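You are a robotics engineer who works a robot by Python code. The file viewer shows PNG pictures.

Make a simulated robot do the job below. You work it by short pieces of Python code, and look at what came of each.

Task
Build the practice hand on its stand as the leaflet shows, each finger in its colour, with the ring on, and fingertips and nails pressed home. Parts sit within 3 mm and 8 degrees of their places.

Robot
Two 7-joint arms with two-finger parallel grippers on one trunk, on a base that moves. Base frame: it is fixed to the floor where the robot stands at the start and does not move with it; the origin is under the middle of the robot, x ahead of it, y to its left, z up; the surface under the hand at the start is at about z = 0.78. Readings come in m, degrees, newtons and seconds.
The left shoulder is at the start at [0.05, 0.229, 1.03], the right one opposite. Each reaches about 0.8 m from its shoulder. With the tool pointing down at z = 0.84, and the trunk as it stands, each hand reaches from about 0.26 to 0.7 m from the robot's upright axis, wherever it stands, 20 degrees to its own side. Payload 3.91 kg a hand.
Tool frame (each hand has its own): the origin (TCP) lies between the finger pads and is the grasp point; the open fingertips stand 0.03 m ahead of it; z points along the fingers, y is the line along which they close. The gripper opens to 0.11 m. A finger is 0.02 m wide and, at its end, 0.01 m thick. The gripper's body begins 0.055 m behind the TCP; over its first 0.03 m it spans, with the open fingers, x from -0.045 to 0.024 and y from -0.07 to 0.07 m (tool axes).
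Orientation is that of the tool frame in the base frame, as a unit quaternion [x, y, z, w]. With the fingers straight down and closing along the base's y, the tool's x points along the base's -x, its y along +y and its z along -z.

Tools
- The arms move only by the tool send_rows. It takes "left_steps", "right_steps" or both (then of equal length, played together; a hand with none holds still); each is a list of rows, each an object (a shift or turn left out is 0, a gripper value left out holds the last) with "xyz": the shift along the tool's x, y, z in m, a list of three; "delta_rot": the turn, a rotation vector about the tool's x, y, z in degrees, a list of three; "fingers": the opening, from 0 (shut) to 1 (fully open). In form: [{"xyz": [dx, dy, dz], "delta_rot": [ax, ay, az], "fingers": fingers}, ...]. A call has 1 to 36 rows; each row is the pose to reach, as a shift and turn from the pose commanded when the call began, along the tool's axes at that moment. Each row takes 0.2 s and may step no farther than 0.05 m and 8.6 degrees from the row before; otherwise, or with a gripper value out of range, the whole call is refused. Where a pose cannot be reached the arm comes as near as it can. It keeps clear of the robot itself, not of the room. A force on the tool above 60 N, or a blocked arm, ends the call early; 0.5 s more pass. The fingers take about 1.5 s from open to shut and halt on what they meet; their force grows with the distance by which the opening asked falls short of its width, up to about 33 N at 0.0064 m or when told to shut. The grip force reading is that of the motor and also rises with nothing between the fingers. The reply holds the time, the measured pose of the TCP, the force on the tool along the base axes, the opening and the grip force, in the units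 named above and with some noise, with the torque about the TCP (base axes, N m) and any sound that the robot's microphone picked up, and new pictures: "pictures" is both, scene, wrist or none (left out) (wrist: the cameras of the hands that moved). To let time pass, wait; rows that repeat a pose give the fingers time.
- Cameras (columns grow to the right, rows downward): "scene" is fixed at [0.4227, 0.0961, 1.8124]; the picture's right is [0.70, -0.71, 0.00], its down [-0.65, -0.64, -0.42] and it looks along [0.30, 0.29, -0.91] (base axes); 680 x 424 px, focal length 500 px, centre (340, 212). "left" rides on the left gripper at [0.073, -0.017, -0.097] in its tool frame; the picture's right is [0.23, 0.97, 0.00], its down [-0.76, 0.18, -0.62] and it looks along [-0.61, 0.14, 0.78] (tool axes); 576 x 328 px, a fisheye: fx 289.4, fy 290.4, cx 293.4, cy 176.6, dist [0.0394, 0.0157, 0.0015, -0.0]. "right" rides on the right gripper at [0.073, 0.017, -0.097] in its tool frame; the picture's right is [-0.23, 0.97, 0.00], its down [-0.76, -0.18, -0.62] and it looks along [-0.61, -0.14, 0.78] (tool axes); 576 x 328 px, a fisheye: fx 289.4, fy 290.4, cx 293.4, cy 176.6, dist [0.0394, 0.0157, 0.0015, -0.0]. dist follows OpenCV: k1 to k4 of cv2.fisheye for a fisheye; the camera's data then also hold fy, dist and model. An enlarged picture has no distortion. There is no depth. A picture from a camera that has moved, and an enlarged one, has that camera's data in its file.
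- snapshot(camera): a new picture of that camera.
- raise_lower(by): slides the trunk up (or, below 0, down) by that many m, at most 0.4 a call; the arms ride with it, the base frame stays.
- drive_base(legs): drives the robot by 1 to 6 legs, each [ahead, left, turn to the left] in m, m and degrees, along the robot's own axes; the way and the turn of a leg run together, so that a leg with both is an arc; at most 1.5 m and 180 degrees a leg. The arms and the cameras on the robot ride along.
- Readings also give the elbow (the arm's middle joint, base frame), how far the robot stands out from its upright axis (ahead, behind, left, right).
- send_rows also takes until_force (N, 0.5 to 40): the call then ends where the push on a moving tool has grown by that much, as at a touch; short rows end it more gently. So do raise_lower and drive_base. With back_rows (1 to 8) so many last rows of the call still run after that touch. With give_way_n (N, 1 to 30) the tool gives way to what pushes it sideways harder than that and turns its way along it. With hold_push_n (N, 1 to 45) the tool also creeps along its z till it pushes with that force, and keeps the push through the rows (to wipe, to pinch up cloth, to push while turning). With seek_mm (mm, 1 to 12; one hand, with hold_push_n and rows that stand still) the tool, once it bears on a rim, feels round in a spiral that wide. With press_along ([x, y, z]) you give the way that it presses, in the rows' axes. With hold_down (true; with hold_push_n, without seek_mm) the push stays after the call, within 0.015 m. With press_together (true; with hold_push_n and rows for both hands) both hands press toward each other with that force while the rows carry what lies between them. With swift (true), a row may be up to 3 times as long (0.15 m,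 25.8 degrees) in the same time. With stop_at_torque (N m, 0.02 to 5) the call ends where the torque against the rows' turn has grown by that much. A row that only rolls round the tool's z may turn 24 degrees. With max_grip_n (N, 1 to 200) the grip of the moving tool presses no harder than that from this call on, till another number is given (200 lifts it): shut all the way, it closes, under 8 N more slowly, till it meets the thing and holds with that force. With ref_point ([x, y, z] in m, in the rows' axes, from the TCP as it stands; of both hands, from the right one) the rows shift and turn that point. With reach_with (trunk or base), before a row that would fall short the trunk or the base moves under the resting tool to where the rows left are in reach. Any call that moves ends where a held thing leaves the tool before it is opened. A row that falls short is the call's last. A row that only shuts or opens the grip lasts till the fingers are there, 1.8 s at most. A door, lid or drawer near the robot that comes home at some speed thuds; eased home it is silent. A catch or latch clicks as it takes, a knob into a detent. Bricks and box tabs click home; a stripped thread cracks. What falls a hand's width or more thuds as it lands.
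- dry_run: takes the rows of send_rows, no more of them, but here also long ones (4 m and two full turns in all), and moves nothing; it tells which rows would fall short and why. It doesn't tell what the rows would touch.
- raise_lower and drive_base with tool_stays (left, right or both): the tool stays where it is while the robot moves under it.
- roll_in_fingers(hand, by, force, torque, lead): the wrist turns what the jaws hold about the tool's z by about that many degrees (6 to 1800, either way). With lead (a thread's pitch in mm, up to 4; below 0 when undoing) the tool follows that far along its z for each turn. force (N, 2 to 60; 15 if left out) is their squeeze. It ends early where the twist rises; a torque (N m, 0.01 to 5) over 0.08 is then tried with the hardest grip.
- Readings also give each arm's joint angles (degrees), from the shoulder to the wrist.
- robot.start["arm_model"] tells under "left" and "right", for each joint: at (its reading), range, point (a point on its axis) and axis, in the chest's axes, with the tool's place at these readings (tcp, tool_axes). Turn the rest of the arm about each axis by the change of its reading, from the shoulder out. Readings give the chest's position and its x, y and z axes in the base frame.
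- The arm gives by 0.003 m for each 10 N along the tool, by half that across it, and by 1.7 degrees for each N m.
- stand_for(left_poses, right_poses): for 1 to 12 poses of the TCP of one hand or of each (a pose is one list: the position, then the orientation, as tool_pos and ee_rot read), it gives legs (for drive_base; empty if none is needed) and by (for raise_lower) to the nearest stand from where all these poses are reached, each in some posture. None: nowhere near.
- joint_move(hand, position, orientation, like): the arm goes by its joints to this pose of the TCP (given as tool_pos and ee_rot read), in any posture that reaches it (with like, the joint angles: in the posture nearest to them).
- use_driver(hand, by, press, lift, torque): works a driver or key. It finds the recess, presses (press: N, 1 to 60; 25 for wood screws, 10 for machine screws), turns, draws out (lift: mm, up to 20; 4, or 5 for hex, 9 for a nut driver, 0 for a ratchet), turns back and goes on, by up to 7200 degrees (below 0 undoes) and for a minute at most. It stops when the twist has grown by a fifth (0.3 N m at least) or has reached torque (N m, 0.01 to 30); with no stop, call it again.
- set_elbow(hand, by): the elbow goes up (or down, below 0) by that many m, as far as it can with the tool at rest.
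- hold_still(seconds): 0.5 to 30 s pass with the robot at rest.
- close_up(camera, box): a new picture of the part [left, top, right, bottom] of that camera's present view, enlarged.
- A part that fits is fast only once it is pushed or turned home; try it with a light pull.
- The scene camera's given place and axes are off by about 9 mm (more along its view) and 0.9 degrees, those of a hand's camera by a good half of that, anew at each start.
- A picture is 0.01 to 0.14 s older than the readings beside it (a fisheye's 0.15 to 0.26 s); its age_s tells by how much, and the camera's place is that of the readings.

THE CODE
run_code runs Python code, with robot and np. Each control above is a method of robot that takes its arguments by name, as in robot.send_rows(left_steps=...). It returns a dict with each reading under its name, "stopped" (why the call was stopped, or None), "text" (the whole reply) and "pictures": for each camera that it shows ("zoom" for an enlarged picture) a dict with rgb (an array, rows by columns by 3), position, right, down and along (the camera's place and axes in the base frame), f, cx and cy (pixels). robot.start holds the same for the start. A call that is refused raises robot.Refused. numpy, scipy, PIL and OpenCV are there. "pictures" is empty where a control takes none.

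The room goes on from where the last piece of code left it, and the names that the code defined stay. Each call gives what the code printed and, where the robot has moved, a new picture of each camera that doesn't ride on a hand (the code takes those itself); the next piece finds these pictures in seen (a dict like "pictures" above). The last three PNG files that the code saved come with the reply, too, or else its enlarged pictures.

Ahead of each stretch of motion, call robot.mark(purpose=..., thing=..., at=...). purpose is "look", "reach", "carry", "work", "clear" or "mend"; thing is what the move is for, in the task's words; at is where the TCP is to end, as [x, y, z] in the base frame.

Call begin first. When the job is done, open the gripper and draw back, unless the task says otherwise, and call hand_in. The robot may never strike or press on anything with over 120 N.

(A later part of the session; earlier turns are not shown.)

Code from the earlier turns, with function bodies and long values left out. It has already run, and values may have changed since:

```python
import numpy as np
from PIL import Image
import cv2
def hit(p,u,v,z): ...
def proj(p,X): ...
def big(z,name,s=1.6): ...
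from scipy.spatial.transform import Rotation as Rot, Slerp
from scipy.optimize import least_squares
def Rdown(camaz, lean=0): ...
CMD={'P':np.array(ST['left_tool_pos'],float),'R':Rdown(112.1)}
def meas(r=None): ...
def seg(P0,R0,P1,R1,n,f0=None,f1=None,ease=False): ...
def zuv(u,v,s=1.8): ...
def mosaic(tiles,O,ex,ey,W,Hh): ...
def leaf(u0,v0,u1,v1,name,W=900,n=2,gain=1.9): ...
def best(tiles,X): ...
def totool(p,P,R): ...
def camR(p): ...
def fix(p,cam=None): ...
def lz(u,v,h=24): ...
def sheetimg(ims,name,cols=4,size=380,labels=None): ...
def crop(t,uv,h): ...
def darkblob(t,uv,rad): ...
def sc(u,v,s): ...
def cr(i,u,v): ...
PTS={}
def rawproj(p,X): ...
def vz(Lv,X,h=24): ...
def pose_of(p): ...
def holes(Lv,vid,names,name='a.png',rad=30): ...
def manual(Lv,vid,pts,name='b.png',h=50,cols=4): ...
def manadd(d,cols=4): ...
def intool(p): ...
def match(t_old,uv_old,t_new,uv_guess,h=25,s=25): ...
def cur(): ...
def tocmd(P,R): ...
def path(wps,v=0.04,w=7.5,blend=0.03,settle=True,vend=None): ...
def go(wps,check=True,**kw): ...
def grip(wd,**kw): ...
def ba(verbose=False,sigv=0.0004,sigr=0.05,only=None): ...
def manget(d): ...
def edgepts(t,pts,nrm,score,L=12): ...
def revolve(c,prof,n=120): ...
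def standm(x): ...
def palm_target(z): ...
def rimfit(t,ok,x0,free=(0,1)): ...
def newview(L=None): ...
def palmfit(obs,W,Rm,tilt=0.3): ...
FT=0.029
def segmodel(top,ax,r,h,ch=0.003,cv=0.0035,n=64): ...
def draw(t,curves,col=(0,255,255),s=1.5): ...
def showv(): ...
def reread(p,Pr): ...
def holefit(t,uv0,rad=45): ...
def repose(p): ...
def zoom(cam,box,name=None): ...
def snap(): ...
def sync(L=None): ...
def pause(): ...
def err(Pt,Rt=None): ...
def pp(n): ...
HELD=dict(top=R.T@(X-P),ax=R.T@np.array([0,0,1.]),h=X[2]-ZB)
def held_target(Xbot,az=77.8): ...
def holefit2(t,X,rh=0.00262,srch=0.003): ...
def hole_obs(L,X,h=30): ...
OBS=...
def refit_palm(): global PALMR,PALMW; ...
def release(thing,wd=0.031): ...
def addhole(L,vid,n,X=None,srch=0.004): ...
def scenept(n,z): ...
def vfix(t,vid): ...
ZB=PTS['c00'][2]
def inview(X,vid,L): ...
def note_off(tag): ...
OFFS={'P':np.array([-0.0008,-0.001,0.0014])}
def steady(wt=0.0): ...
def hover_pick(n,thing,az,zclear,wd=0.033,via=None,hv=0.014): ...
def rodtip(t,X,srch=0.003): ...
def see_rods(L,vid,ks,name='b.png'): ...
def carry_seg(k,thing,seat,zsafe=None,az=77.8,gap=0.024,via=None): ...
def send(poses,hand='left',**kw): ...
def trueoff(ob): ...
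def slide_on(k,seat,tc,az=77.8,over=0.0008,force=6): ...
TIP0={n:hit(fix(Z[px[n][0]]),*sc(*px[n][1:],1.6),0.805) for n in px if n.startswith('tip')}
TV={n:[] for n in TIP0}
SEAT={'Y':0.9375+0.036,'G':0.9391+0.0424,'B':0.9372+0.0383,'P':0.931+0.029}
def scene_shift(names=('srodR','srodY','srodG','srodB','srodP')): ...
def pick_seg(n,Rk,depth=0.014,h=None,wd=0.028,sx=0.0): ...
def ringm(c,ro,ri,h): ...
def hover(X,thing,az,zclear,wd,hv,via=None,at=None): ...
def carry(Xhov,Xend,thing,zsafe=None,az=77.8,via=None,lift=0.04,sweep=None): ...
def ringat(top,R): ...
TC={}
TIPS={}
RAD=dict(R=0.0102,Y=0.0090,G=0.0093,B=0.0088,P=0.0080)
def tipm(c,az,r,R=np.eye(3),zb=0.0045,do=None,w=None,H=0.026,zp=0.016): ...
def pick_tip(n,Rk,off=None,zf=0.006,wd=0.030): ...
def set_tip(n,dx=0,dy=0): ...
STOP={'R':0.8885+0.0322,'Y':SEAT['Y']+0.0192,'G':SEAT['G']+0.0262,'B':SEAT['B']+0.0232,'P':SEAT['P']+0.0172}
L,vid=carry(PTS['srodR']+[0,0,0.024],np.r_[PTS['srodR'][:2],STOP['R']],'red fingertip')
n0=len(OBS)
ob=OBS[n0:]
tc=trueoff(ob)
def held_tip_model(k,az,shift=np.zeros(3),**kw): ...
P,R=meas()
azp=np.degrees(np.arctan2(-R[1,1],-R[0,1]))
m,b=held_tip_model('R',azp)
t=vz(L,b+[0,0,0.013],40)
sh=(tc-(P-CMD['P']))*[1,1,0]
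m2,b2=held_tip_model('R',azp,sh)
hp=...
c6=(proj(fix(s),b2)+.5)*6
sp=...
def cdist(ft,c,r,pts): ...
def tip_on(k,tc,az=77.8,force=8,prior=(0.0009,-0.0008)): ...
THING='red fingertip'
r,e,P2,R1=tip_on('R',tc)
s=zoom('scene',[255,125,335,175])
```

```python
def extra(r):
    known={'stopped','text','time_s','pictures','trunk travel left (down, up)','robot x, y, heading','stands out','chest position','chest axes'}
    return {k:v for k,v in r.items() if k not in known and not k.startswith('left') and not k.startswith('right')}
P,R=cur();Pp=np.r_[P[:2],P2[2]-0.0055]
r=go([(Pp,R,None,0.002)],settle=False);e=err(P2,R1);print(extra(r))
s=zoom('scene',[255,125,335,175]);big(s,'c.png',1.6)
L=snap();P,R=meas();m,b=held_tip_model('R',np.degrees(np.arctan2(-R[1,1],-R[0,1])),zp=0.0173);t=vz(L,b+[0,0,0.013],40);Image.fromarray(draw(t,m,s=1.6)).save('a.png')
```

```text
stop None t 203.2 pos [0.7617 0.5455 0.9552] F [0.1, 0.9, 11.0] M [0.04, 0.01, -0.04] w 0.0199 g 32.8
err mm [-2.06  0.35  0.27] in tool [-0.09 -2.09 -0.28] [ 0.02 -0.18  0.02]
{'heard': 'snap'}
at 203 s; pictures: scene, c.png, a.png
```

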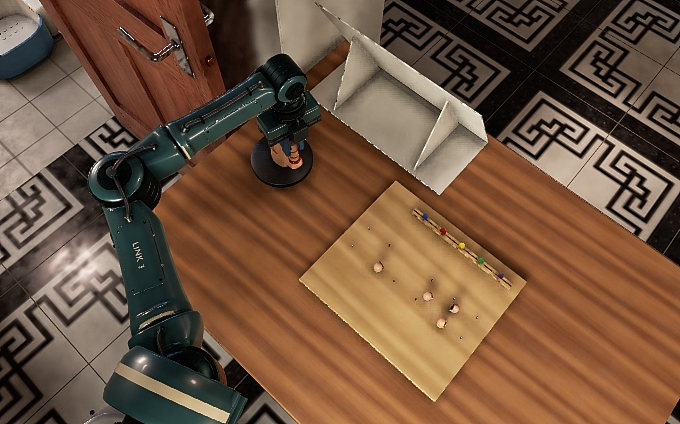

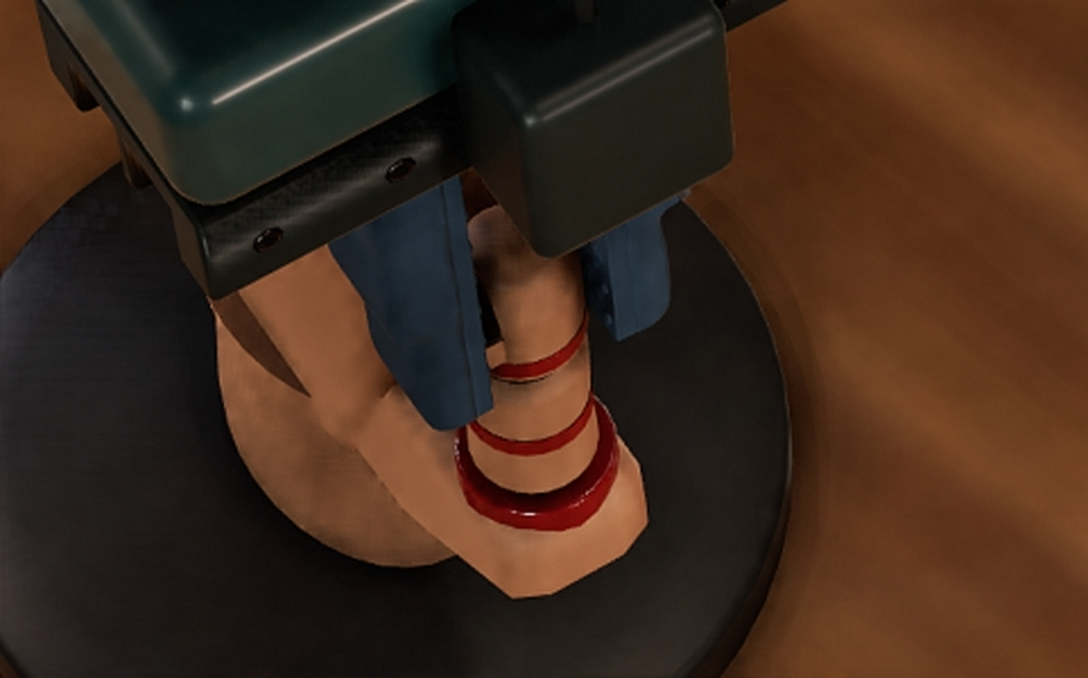

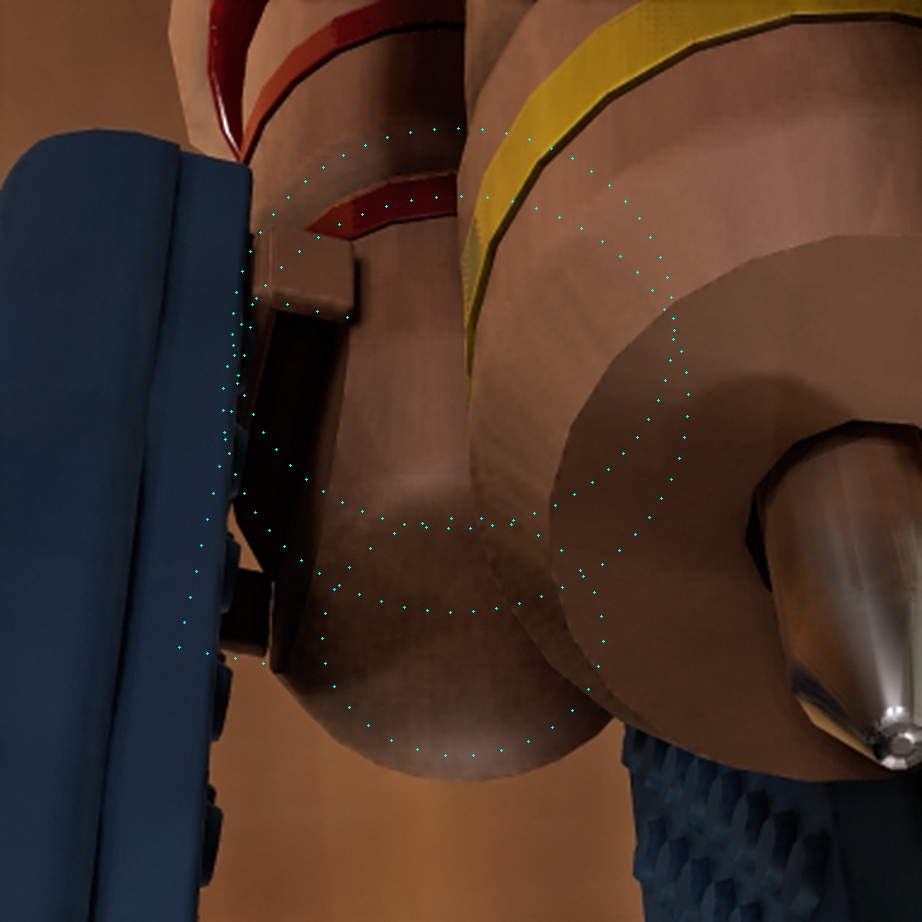

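```python
def pull_check(dz=0.002):
    z0=meas()[0][2];Pc=np.r_[CMD['P'][:2],z0+dz];n=max(2,int(np.ceil(abs(Pc[2]-CMD['P'][2])/0.004)))
    poses=seg(CMD['P'],CMD['R'],Pc,CMD['R'],n)+[(Pc,CMD['R'],None)]*2
    r=send(poses);print('pull: rose',round((meas()[0][2]-z0)*1000,2),'F',r['left_contact_force'],extra(r));return z0,r
z0,r=pull_check()
s=zoom('scene',[255,125,335,175]);big(s,'c.png',1.6)
```

```text
pull: rose 0.0 F [-2.3, 0.9, -6.2] {}
at 204 s; pictures: scene, c.png
```

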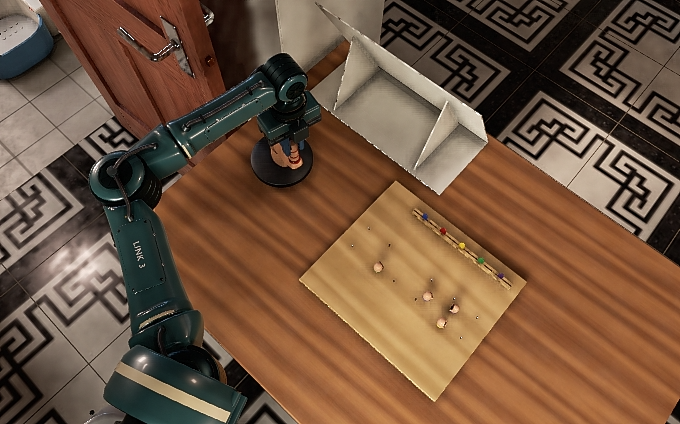

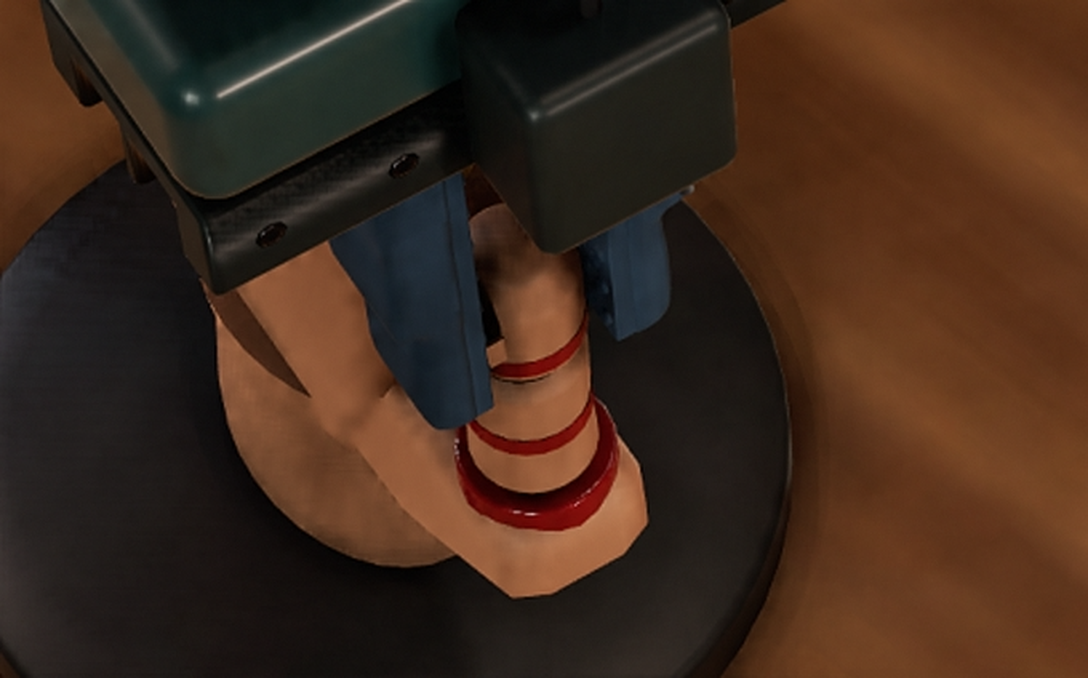

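```python
def hover_tip(n,thing,side,zclear,sweep=None):
    X=TIPS[n]['c']+[0,0,0.027];az=TIPS[n]['az']+(-90 if side<0 else 90)
    via=(lambda P,R,Hv,Rk:[((np.r_[P[:2],zclear]+Hv+[0,0,0.04])/2,Rdown(sweep),None)]) if sweep is not None else None
    L,vid,Rk=hover(X,thing,az,zclear,0.032,0.010,at=X+[0,0,0.008],via=via)
    t=vz(L,X-[0,0,0.014],36);m=tipm(TIPS[n]['c'],TIPS[n]['az'],RAD[n[-1]],zb=0.009,zp=0.0173)
    Image.fromarray(np.hstack([cv2.resize(L['rgb'],(1011,576),interpolation=cv2.INTER_CUBIC)[:,150:870],cv2.resize(draw(t,m,s=1.5),(576,576),interpolation=cv2.INTER_AREA)])).save('b.png')
    Image.fromarray(draw(t,m,s=1.6)).save('a.png');TV[n].append(t)
    return L,vid,Rk
for n in TIP0:
    A,B=[hit(t_,*uv,ZB+0.0173) for t_,uv in TC[n]];m=(A+B)/2;az=TIPS[n]['az'];nr=np.array([np.cos(np.radians(az)),np.sin(np.radians(az)),0])
    TIPS[n].update(m=m,c=np.r_[(m-nr*(RAD[n[-1]]+0.0002))[:2],ZB])
release('red fingertip',0.031)
L,vid,Rk=hover_tip('tipY','yellow fingertip',-1,1.0)
```

```text
stop None t 205.1 pos [0.7621 0.5454 0.9554] F [-0.4, 0.1, 0.6] M [0.0, 0.03, -0.01] w 0.0308 g 0.0
stop None t 209.7 pos [0.7443 0.1012 0.8548] F [-1.1, 0.2, -0.6] M [-0.03, 0.01, 0.01] w 0.0308 g 0.0
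pickhover off [ 0.01 -0.38  0.43]
[69.5, 89.1, -80.2, 95.8, 88.2, -79.2, 90.8] [0.6471, 0.3819, 1.101]
at 210 s; pictures: scene, b.png, a.png
```

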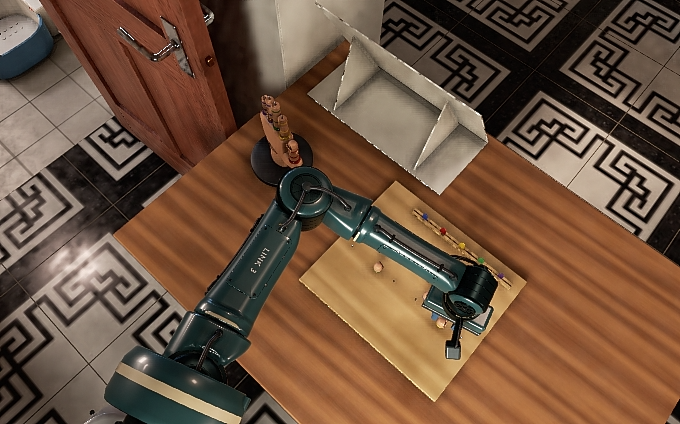

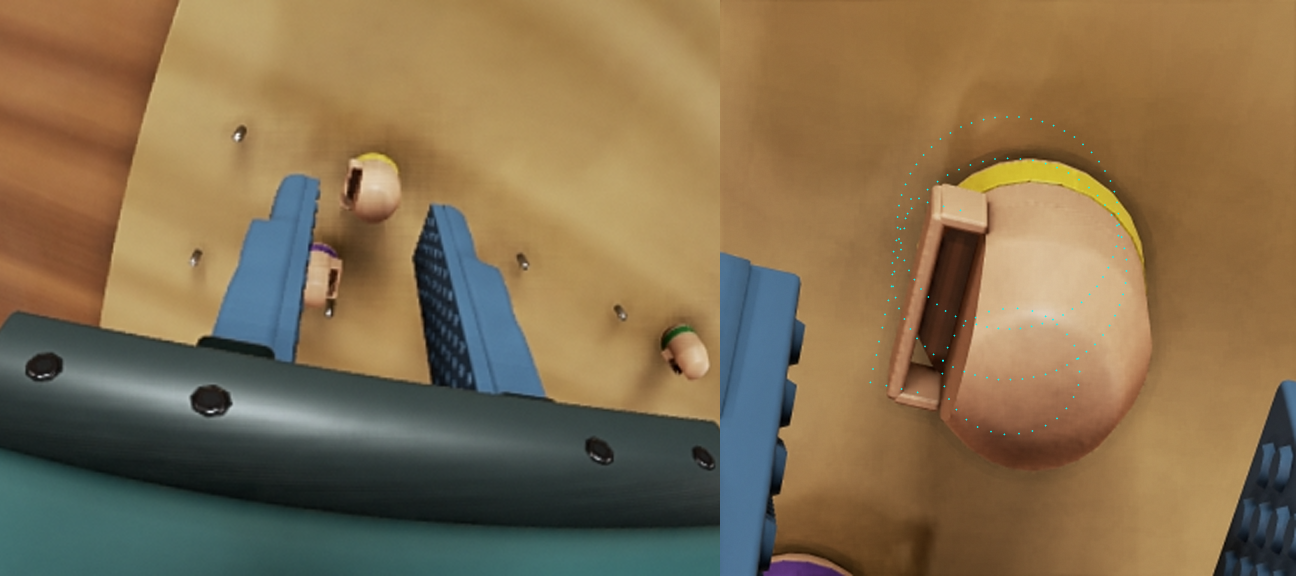

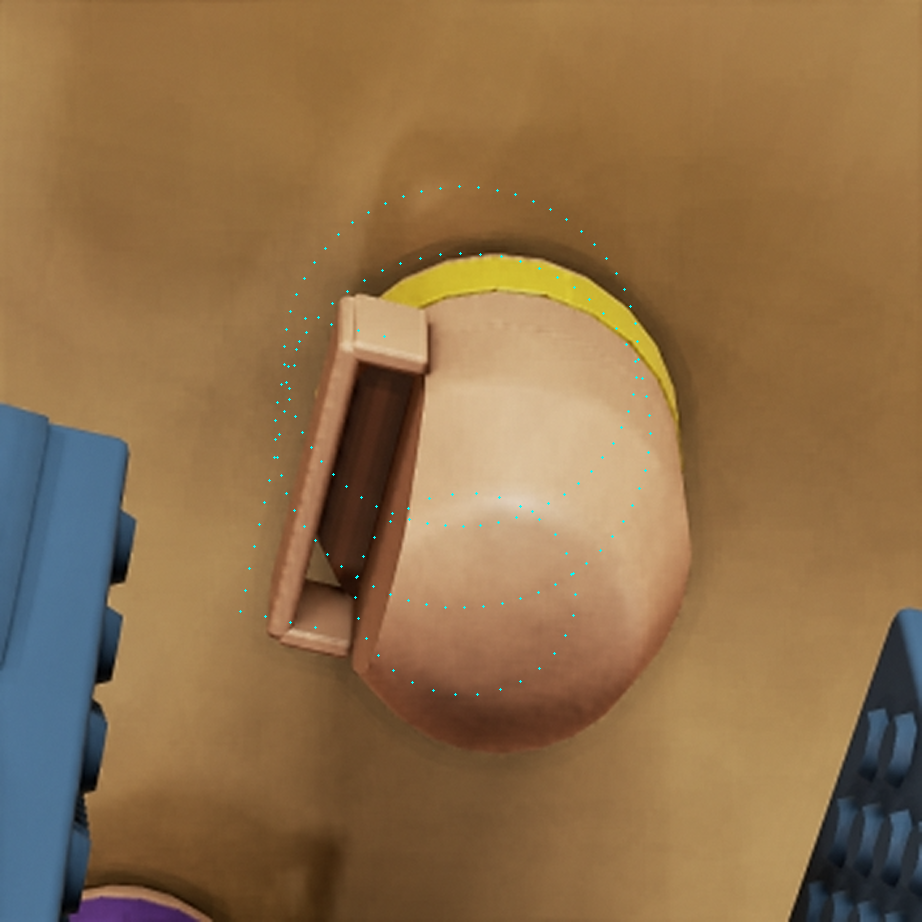

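```python
def pocket_seen(t,uvs,z,s=1.6):
    A,B=[hit(fix(t),*sc(*uv,s),z) for uv in uvs];m=(A+B)/2;e_=(B-A)/np.linalg.norm(B-A);return m,np.degrees(np.arctan2(e_[1],e_[0])),np.linalg.norm(B-A)
m,a_,w_=pocket_seen(TV['tipY'][-1],[(269,635),(338,350)],ZB+0.0173);d=m-TIPS['tipY']['m'];print(d*1000,a_,w_)
def pick_tip(n,Rk,d,zf=0.006,wd=0.029):
    c=TIPS[n]['c']+np.r_[d[:2],0];Pk=np.r_[c[:2],ZB+zf+FT];steady(0.6);Pk[:2]-=0.4*d[:2]
    r=go([(Pk+[0,0,0.014],Rk,wd+0.002,0.010),(Pk,Rk,wd,0.007)],blend=0.004,settle=False);e=err(Pk,Rk);note_off('pick')
    grip(0.0);sync();P,R=meas();L=snap()
    b=np.array([0.0005,SIDE*-0.0003,P[2]-ZB]);ax=R.T@np.array([0,0,1.]);ax[1]=0;HELD.clear();HELD.update(top=b+ax*0.026,ax=ax,h=0.026);print(HELD)
    return show_held(n[-1],L)
def pocket_az():
    R=meas()[1];return np.degrees(np.arctan2(SIDE*R[1,1],SIDE*R[0,1]))
def held_tip_model(k,shift=np.zeros(3)):
    P,R=meas();b=P+R@(HELD['top']-HELD['ax']*HELD['h'])+shift;ax=R@HELD['ax']
    return tipm(b,pocket_az(),RAD[k],R=Rot.from_rotvec(np.cross([0,0,1],ax)).as_matrix(),zb=0.009,zp=0.0173),b
def show_held(k,L,name='a.png'):
    m,b=held_tip_model(k);t=vz(L,b+[0,0,0.014],38);Image.fromarray(draw(t,m,s=1.6)).save(name);return t
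SIDE=-1
t=pick_tip('tipY',Rk,d)
```

```text
[0.5324 1.9167 0.    ] -164.9110184451144 0.014716635474863363
stop None t 211.6 pos [0.7446 0.1017 0.8237] F [0.3, 0.3, 0.0] M [0.02, 0.0, 0.0] w 0.0301 g 0.0
err mm [ 0.19 -0.53 -0.07] in tool [-0.04 -0.56  0.07] [-0.32 -0.16  0.19]
pick off [ 0.12 -0.96  0.19]
stop None t 212.4 pos [0.7443 0.1014 0.8237] F [1.1, -0.2, -0.2] M [-0.01, -0.03, 0.0] w 0.0176 g 32.5
{'top': array([0.0005, 0.0003, 0.0089]), 'ax': array([ 0.0008,  0.    , -1.    ]), 'h': 0.026}
at 212 s; pictures: scene, a.png
```

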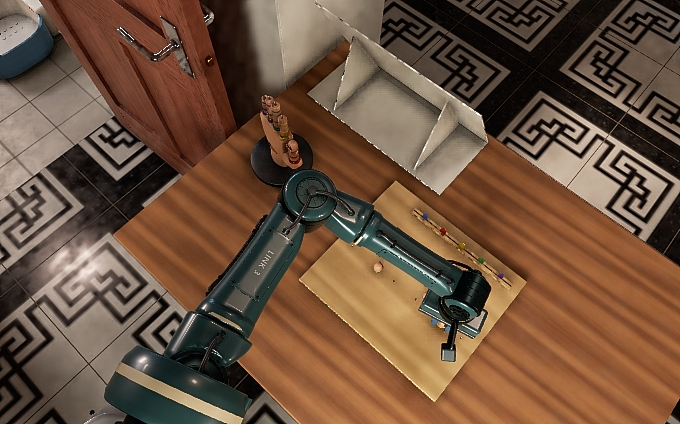

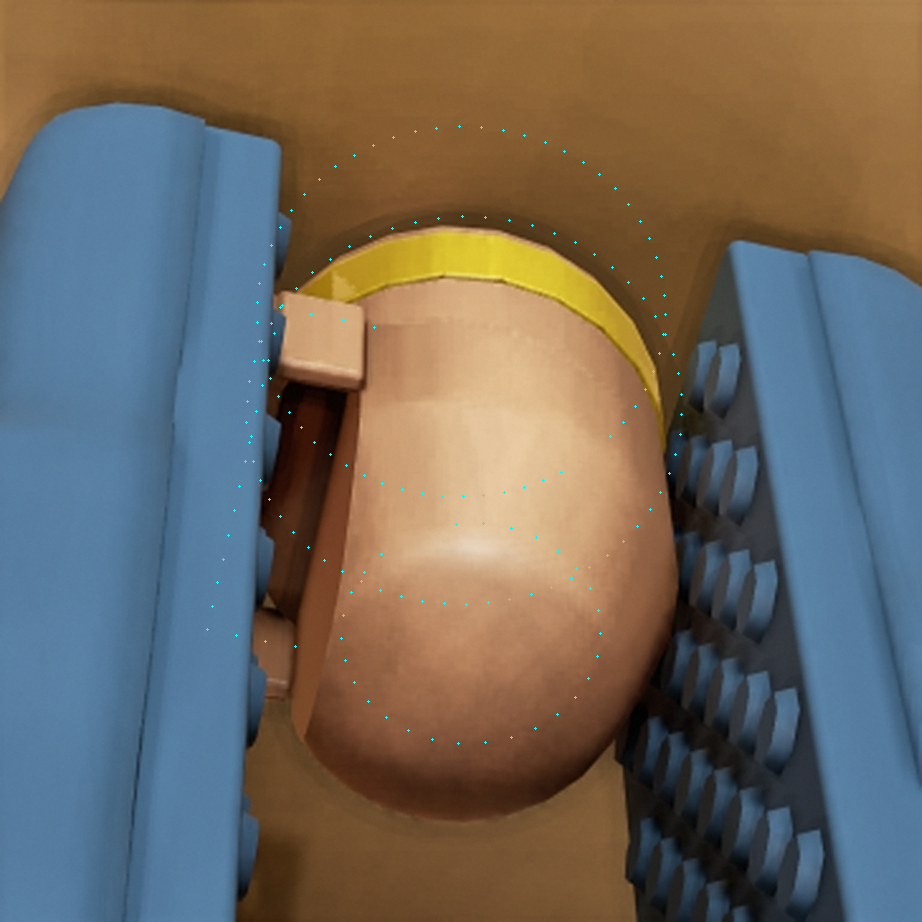

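```python
def bandfit(t,pts,k,s=1.6,zb=0.009):
    P,R=meas();b=P+R@(HELD['top']-HELD['ax']*HELD['h']);hp=[sc(u,v,s) for u,v in pts]
    so=least_squares(lambda x:np.r_[cdist(fix(t),b+[x[0],x[1],zb],x[2],hp)/0.05,(x[2]-RAD[k]-0.0001)/0.0001],[0,0,RAD[k]],x_scale=1e-3)
    d=R.T@np.r_[so.x[:2],0];print('shift',d*1000,'r',so.x[2],'res',np.abs(so.fun).max());HELD['top']=HELD['top']+d*[1,1,0];print(HELD)
bandfit(t,[(365,295),(405,282),(445,277),(490,278),(530,286),(570,304),(605,331),(640,380),(655,410)],'Y')
THING='yellow fingertip'
def hover_rod(k,rods,az=77.8,zsafe=None,sweep=None,box=[222,80,335,150]):
    L,vid=carry(PTS['srod'+k]+[0,0,0.024],np.r_[PTS['srod'+k][:2],STOP[k]],THING,az=az,zsafe=zsafe,sweep=sweep)
    n0=len(OBS);see_rods(L,vid,rods);ob=OBS[n0:];del OBS[n0:];tc=trueoff(ob)
    P,R=meas();m,b=held_tip_model(k);t=vz(L,b+[0,0,0.013],38)
    s=zoom('scene',box);sh=(tc-(P-CMD['P']))*[1,1,0];m2,b2=held_tip_model(k,sh)
    Image.fromarray(np.hstack([draw(t,m,s=1.6),cv2.resize(crop({'rgb':draw(s,m2[1:]+[PTS['srod'+k][None]],s=6)},(proj(fix(s),b2)+.5)*6,400),(922,922))])).save('a.png')
    return L,vid,tc,t,s,b,b2
L,vid,tc,t,s,b,b2=hover_rod('Y','YGB')
```

```text
shift [-2.38    0.2037 -0.0032] r 0.00887513183645043 res 2.248681635495699
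{'top': array([-0.0019,  0.0005,  0.0089]), 'ax': array([ 0.0008,  0.    , -1.    ]), 'h': 0.026}
stop None t 217.6 pos [0.7727 0.5788 1.0602] F [0.7, -0.1, 0.6] M [0.01, 0.0, 0.0] w 0.0176 g 33.1
err mm [ 1.37 -1.6  -0.58] in tool [-1.29  1.67  0.58] [0.01 0.15 0.27]
[73.9, 137.3, -68.5, 66.2, 96.9, -104.0, -102.1] [0.4826, 0.5613, 1.1734]
srodY q 0.91 [ 0.19 -0.91  0.  ]
srodG q 0.95 [ 0.01 -1.06  0.  ]
srodB q 0.89 [-0.14 -1.09  0.  ]
true-CMD [ 1.15 -1.08 -0.58] read-CMD [ 1.17 -2.1  -0.58]
at 218 s; pictures: scene, b.png, a.png
```

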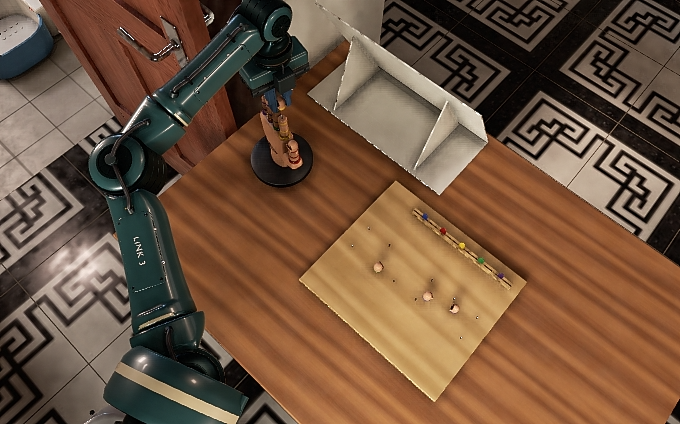

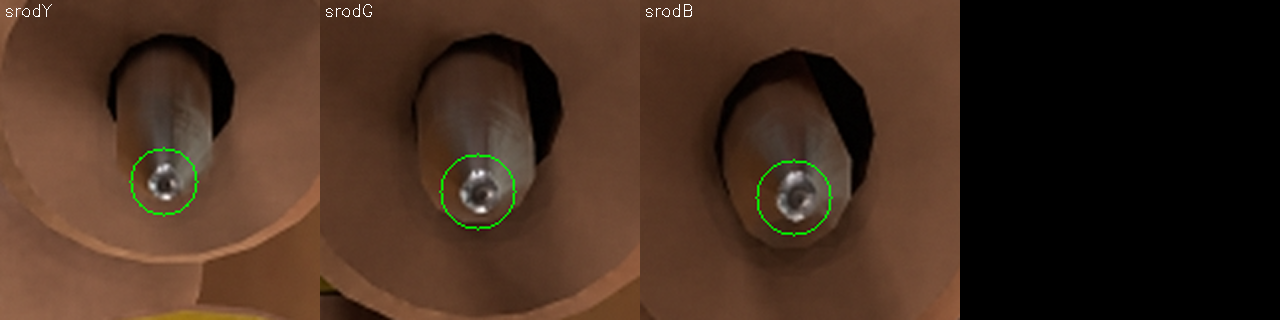

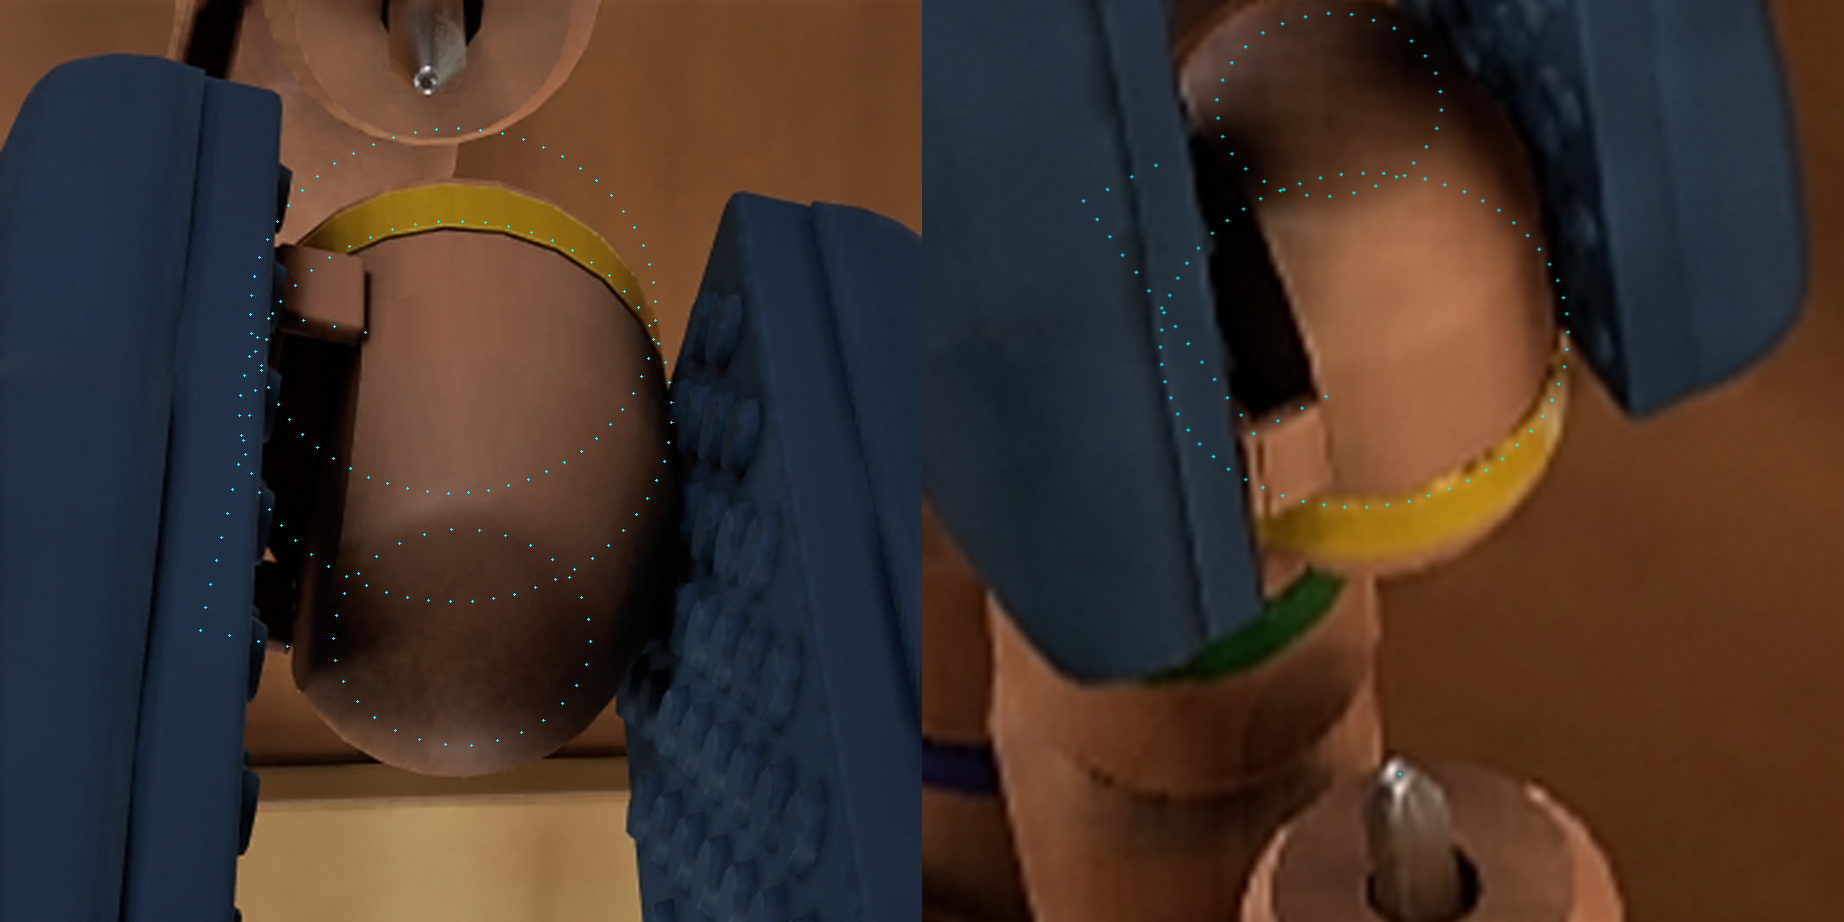

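```python
def tip_on(k,tc,az=77.8,prior=(0.0009,-0.0008)):
    tip=PTS['srod'+k];steady()
    P1,R1=held_target(tip+[0,0,0.003],az);P2,_=held_target(np.r_[tip[:2],STOP[k]],az)
    d=np.r_[(0.5*tc[:2]+0.5*np.array(prior)-OFFS['P'][:2]),0]
    go([(P1-d+[0,0,0.010],R1,None,0.01),(P1-d,R1,None,0.005)],blend=0.003,settle=False);e=err(P1,R1);note_off('tip')
    if np.hypot(e[0],e[1])>2.4: print('CHECK');return False,P2,R1,d
    robot.mark(purpose='work',thing=THING,at=P2.tolist())
    r=go([(P2-d*0.7+[0,0,0.0025],R1,None,0.0025)],until_force=6,settle=False);e=err(P2,R1);print(extra(r))
    if e[2]>4.8: print('NOT THREADED');return False,P2,R1,d
    r=go([(P2-d*0.5-[0,0,0.0055],R1,None,0.002)],settle=False);e=err(P2,R1);print(extra(r))
    if r.get('heard')!='snap' and 'snap' not in str(extra(r)): print('NO SNAP');return False,P2,R1,d
    z0,r=pull_check(0.0013)
    return (r['left_contact_force'][2]<-1.5 and meas()[0][2]-z0<0.001),P2,R1,d
ok,P2,R1,d=tip_on('Y',tc);print(ok)
s=zoom('scene',[235,95,335,165]);big(s,'c.png',1.6)
```

```text
stop None t 219.5 pos [0.7716 0.5793 1.0407] F [1.2, -0.3, -0.9] M [0.05, 0.01, 0.01] w 0.0176 g 33.2
err mm [ 0.37 -1.    0.82] in tool [-0.9   0.58 -0.82] [-0.08  0.08 -0.46]
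tip off [ 1.39 -1.95  0.82]
stop None t 220.8 pos [0.7712 0.5808 1.0326] F [0.5, 0.6, 4.0] M [0.04, 0.04, 0.01] w 0.0176 g 32.7
err mm [-0.03  0.5   4.97] in tool [ 0.47 -0.13 -4.97] [-0.08  0.08 -0.46]
{}
NOT THREADED
False
at 221 s; pictures: scene, c.png
```

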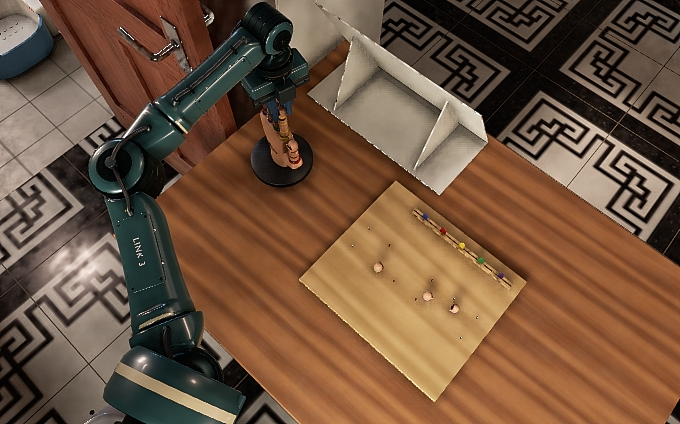

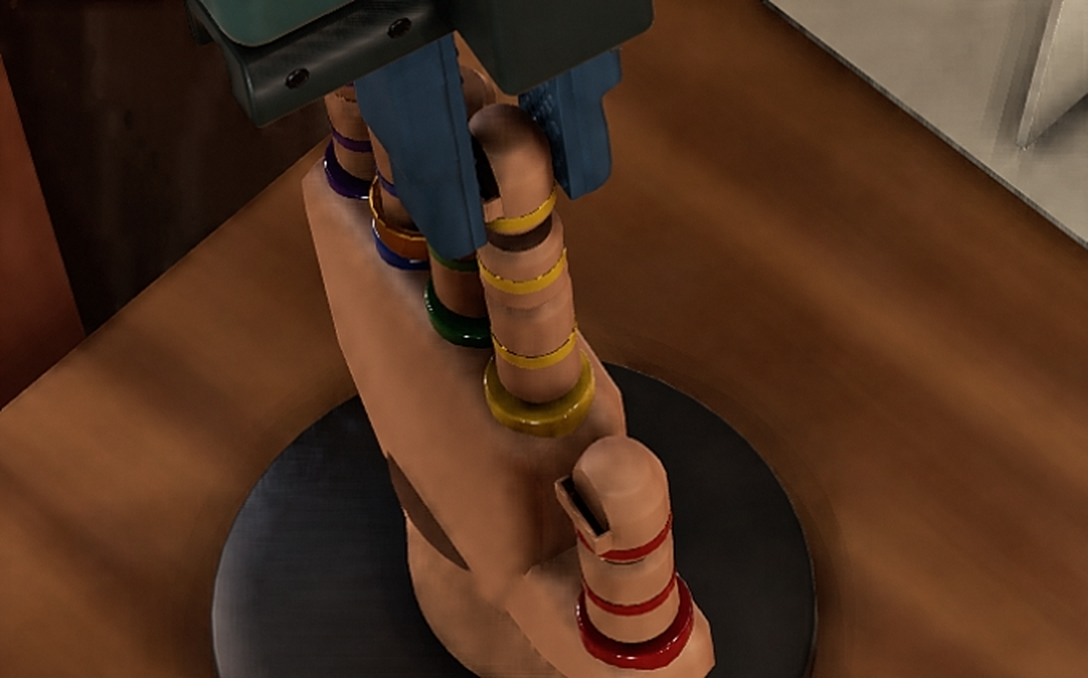

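```python
def press_home(P2,R1,d,deep=0.0055):
    r=go([(P2-d*0.5-[0,0,deep],R1,None,0.002)],settle=False);e=err(P2,R1);print(extra(r))
    if 'snap' not in str(extra(r)): print('NO SNAP');return False
    z0,r=pull_check(0.0013)
    return (r['left_contact_force'][2]<-1.5 and meas()[0][2]-z0<0.001)
def tip_on(k,tc,az=77.8,prior=(0.0009,-0.0008)):
    tip=PTS['srod'+k];steady()
    P1,R1=held_target(tip+[0,0,0.003],az);P2,_=held_target(np.r_[tip[:2],STOP[k]],az)
    d=np.r_[(0.5*tc[:2]+0.5*np.array(prior)-OFFS['P'][:2]),0]
    go([(P1-d+[0,0,0.010],R1,None,0.01),(P1-d,R1,None,0.005)],blend=0.003,settle=False);e=err(P1,R1);note_off('tip')
    if np.hypot(e[0],e[1])>2.4: print('CHECK');return False,P2,R1,d
    robot.mark(purpose='work',thing=THING,at=P2.tolist())
    r=go([(P2-d*0.7+[0,0,0.003],R1,None,0.0025)],until_force=6,settle=False);e=err(P2,R1);print(extra(r))
    if e[2]>6.3: print('NOT THREADED');return False,P2,R1,d
    return press_home(P2,R1,d),P2,R1,d
ok=press_home(P2,R1,d);print(ok)
s=zoom('scene',[235,95,335,165]);big(s,'c.png',1.6)
```

```text
stop None t 222.3 pos [0.7701 0.5805 1.0272] F [0.3, 1.9, 9.0] M [0.09, 0.01, 0.02] w 0.0176 g 32.8
err mm [-1.13  0.2  -0.43] in tool [-0.06 -1.15  0.43] [-0.01 -0.01 -0.46]
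{'heard': 'snap'}
pull: rose 0.0 F [-2.5, 0.4, -4.5] {}
True
at 223 s; pictures: scene, c.png
```

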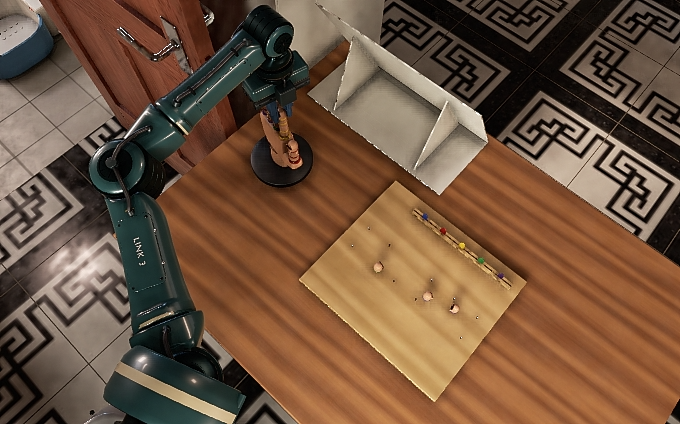

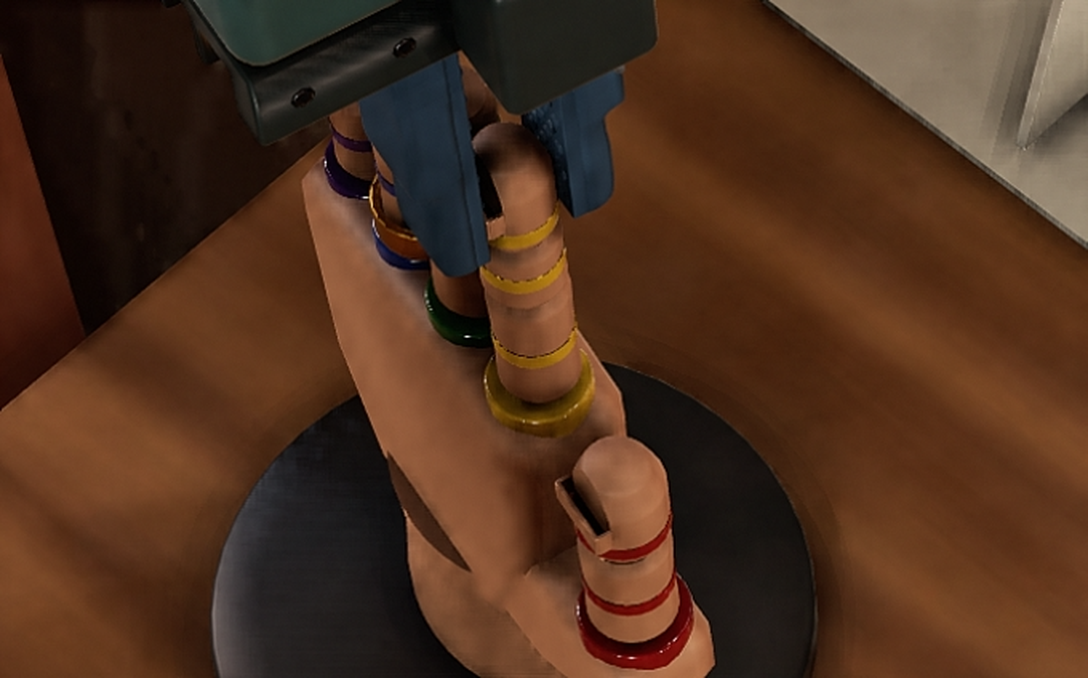

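```python
release('yellow fingertip',0.029)
SIDE=+1
L,vid,Rk=hover_tip('tipG','green fingertip',+1,1.075)
```

```text
stop None t 224.1 pos [0.7704 0.5805 1.0273] F [-0.3, 0.1, 0.3] M [-0.01, 0.01, -0.01] w 0.0295 g 0.0
stop None t 227.5 pos [0.7394 0.2693 0.8557] F [-0.5, 0.5, 0.1] M [-0.01, -0.01, 0.04] w 0.0313 g 0.0
pickhover off [ 0.76 -1.    1.13]
[80.5, 116.5, -97.5, 107.2, 89.1, -73.3, -42.8] [0.5688, 0.5023, 1.1306]
at 228 s; pictures: scene, b.png, a.png
```

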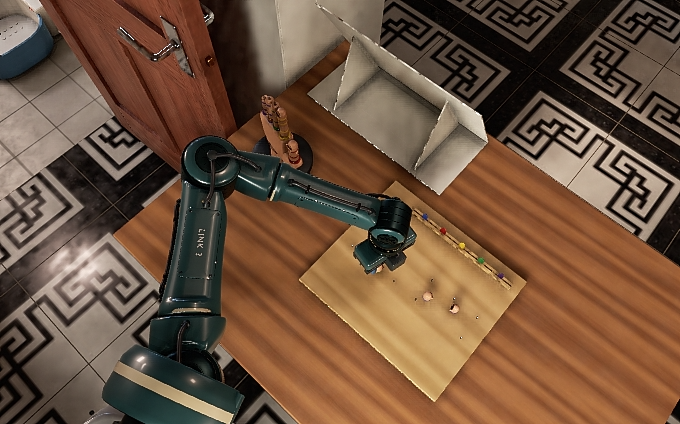

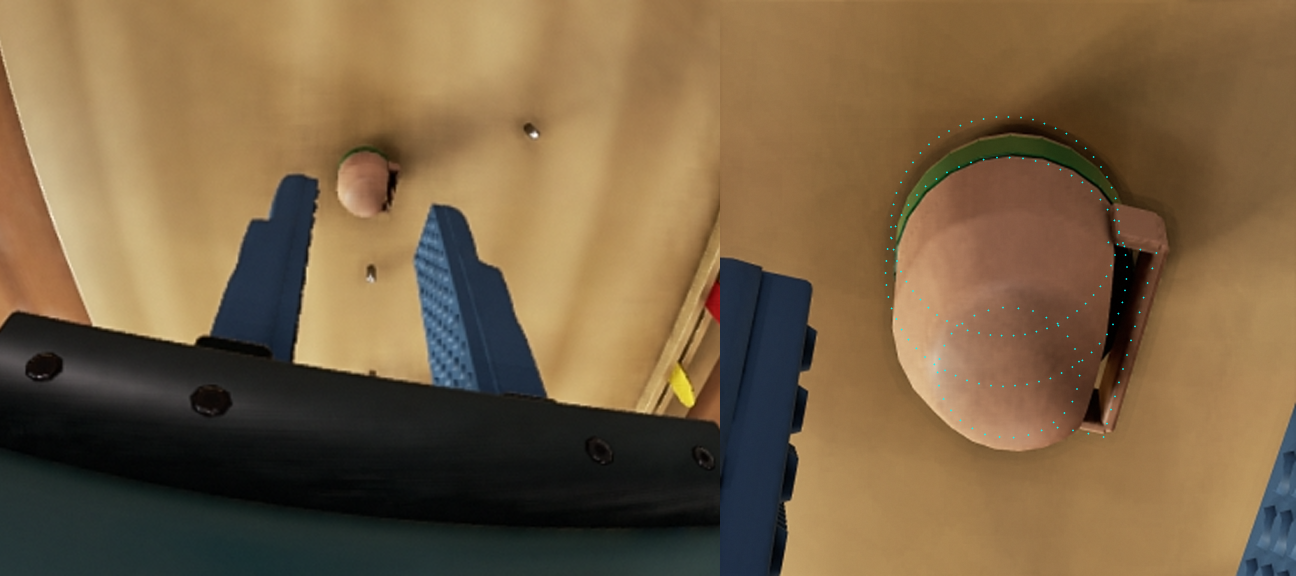

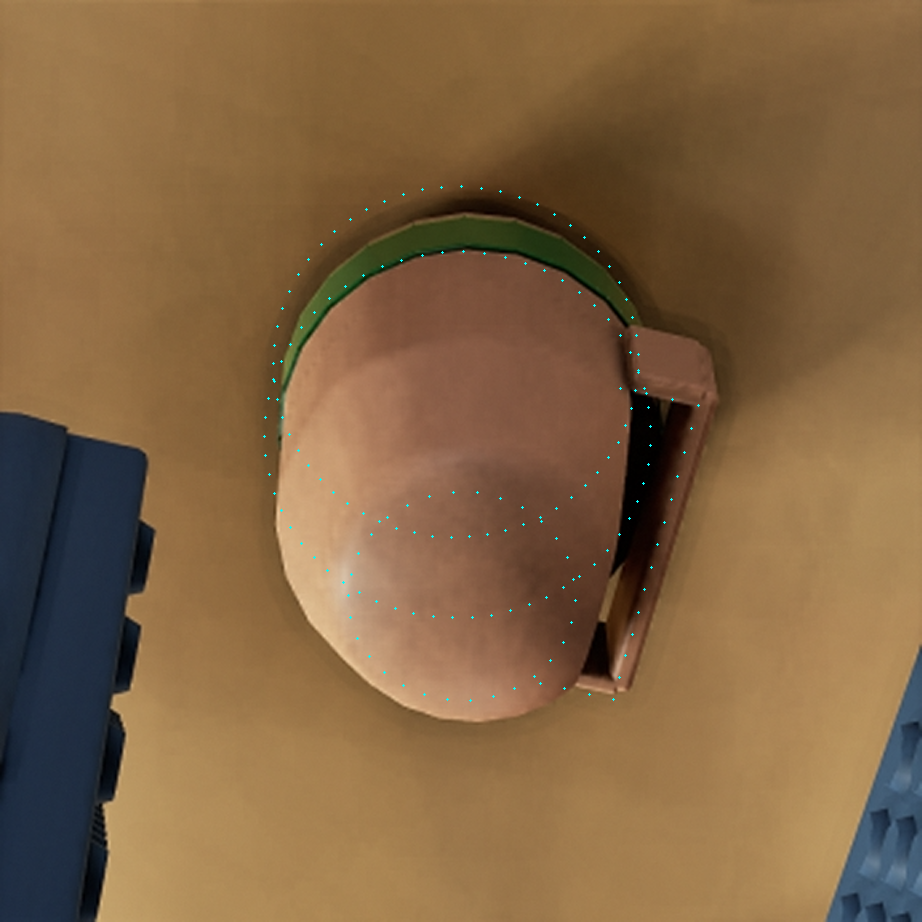

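```python
import inspect
THING='green fingertip'
t=pick_tip('tipG',Rk,np.array([0.0004,0,0]))
```

```text
stop None t 229.4 pos [0.7378 0.2706 0.8244] F [-0.8, 0.6, -0.8] M [0.01, 0.01, -0.01] w 0.0294 g 0.0
err mm [-0.98  0.8   0.63] in tool [ 0.59 -1.12 -0.63] [ 0.16 -0.02 -0.02]
pick off [-0.6  -0.    1.31]
stop None t 229.9 pos [0.7377 0.2708 0.8244] F [-0.2, -0.8, -0.2] M [-0.03, 0.01, 0.02] w 0.0177 g 33.0
{'top': array([ 0.0006, -0.0003,  0.0096]), 'ax': array([ 0.0041,  0.    , -1.    ]), 'h': 0.026}
at 230 s; pictures: scene, a.png
```

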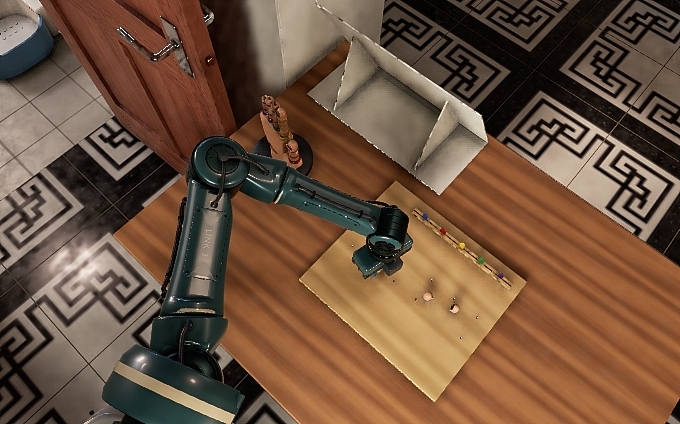

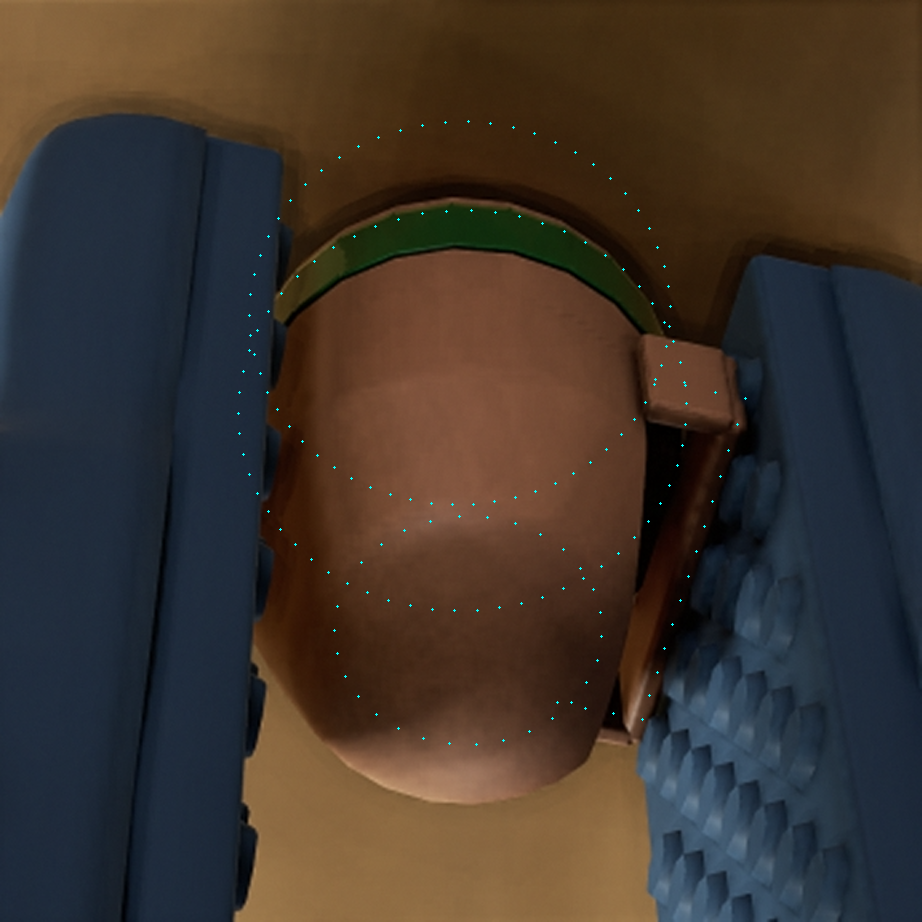

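```python
th=TV['tipG'][-1];m=tipm(TIPS['tipG']['c'],TIPS['tipG']['az'],RAD['G'],zb=0.009,zp=0.0173)
Image.fromarray(draw(th,m,s=1.6)).save('b.png')
```

```text
at 230 s; pictures: b.png
```

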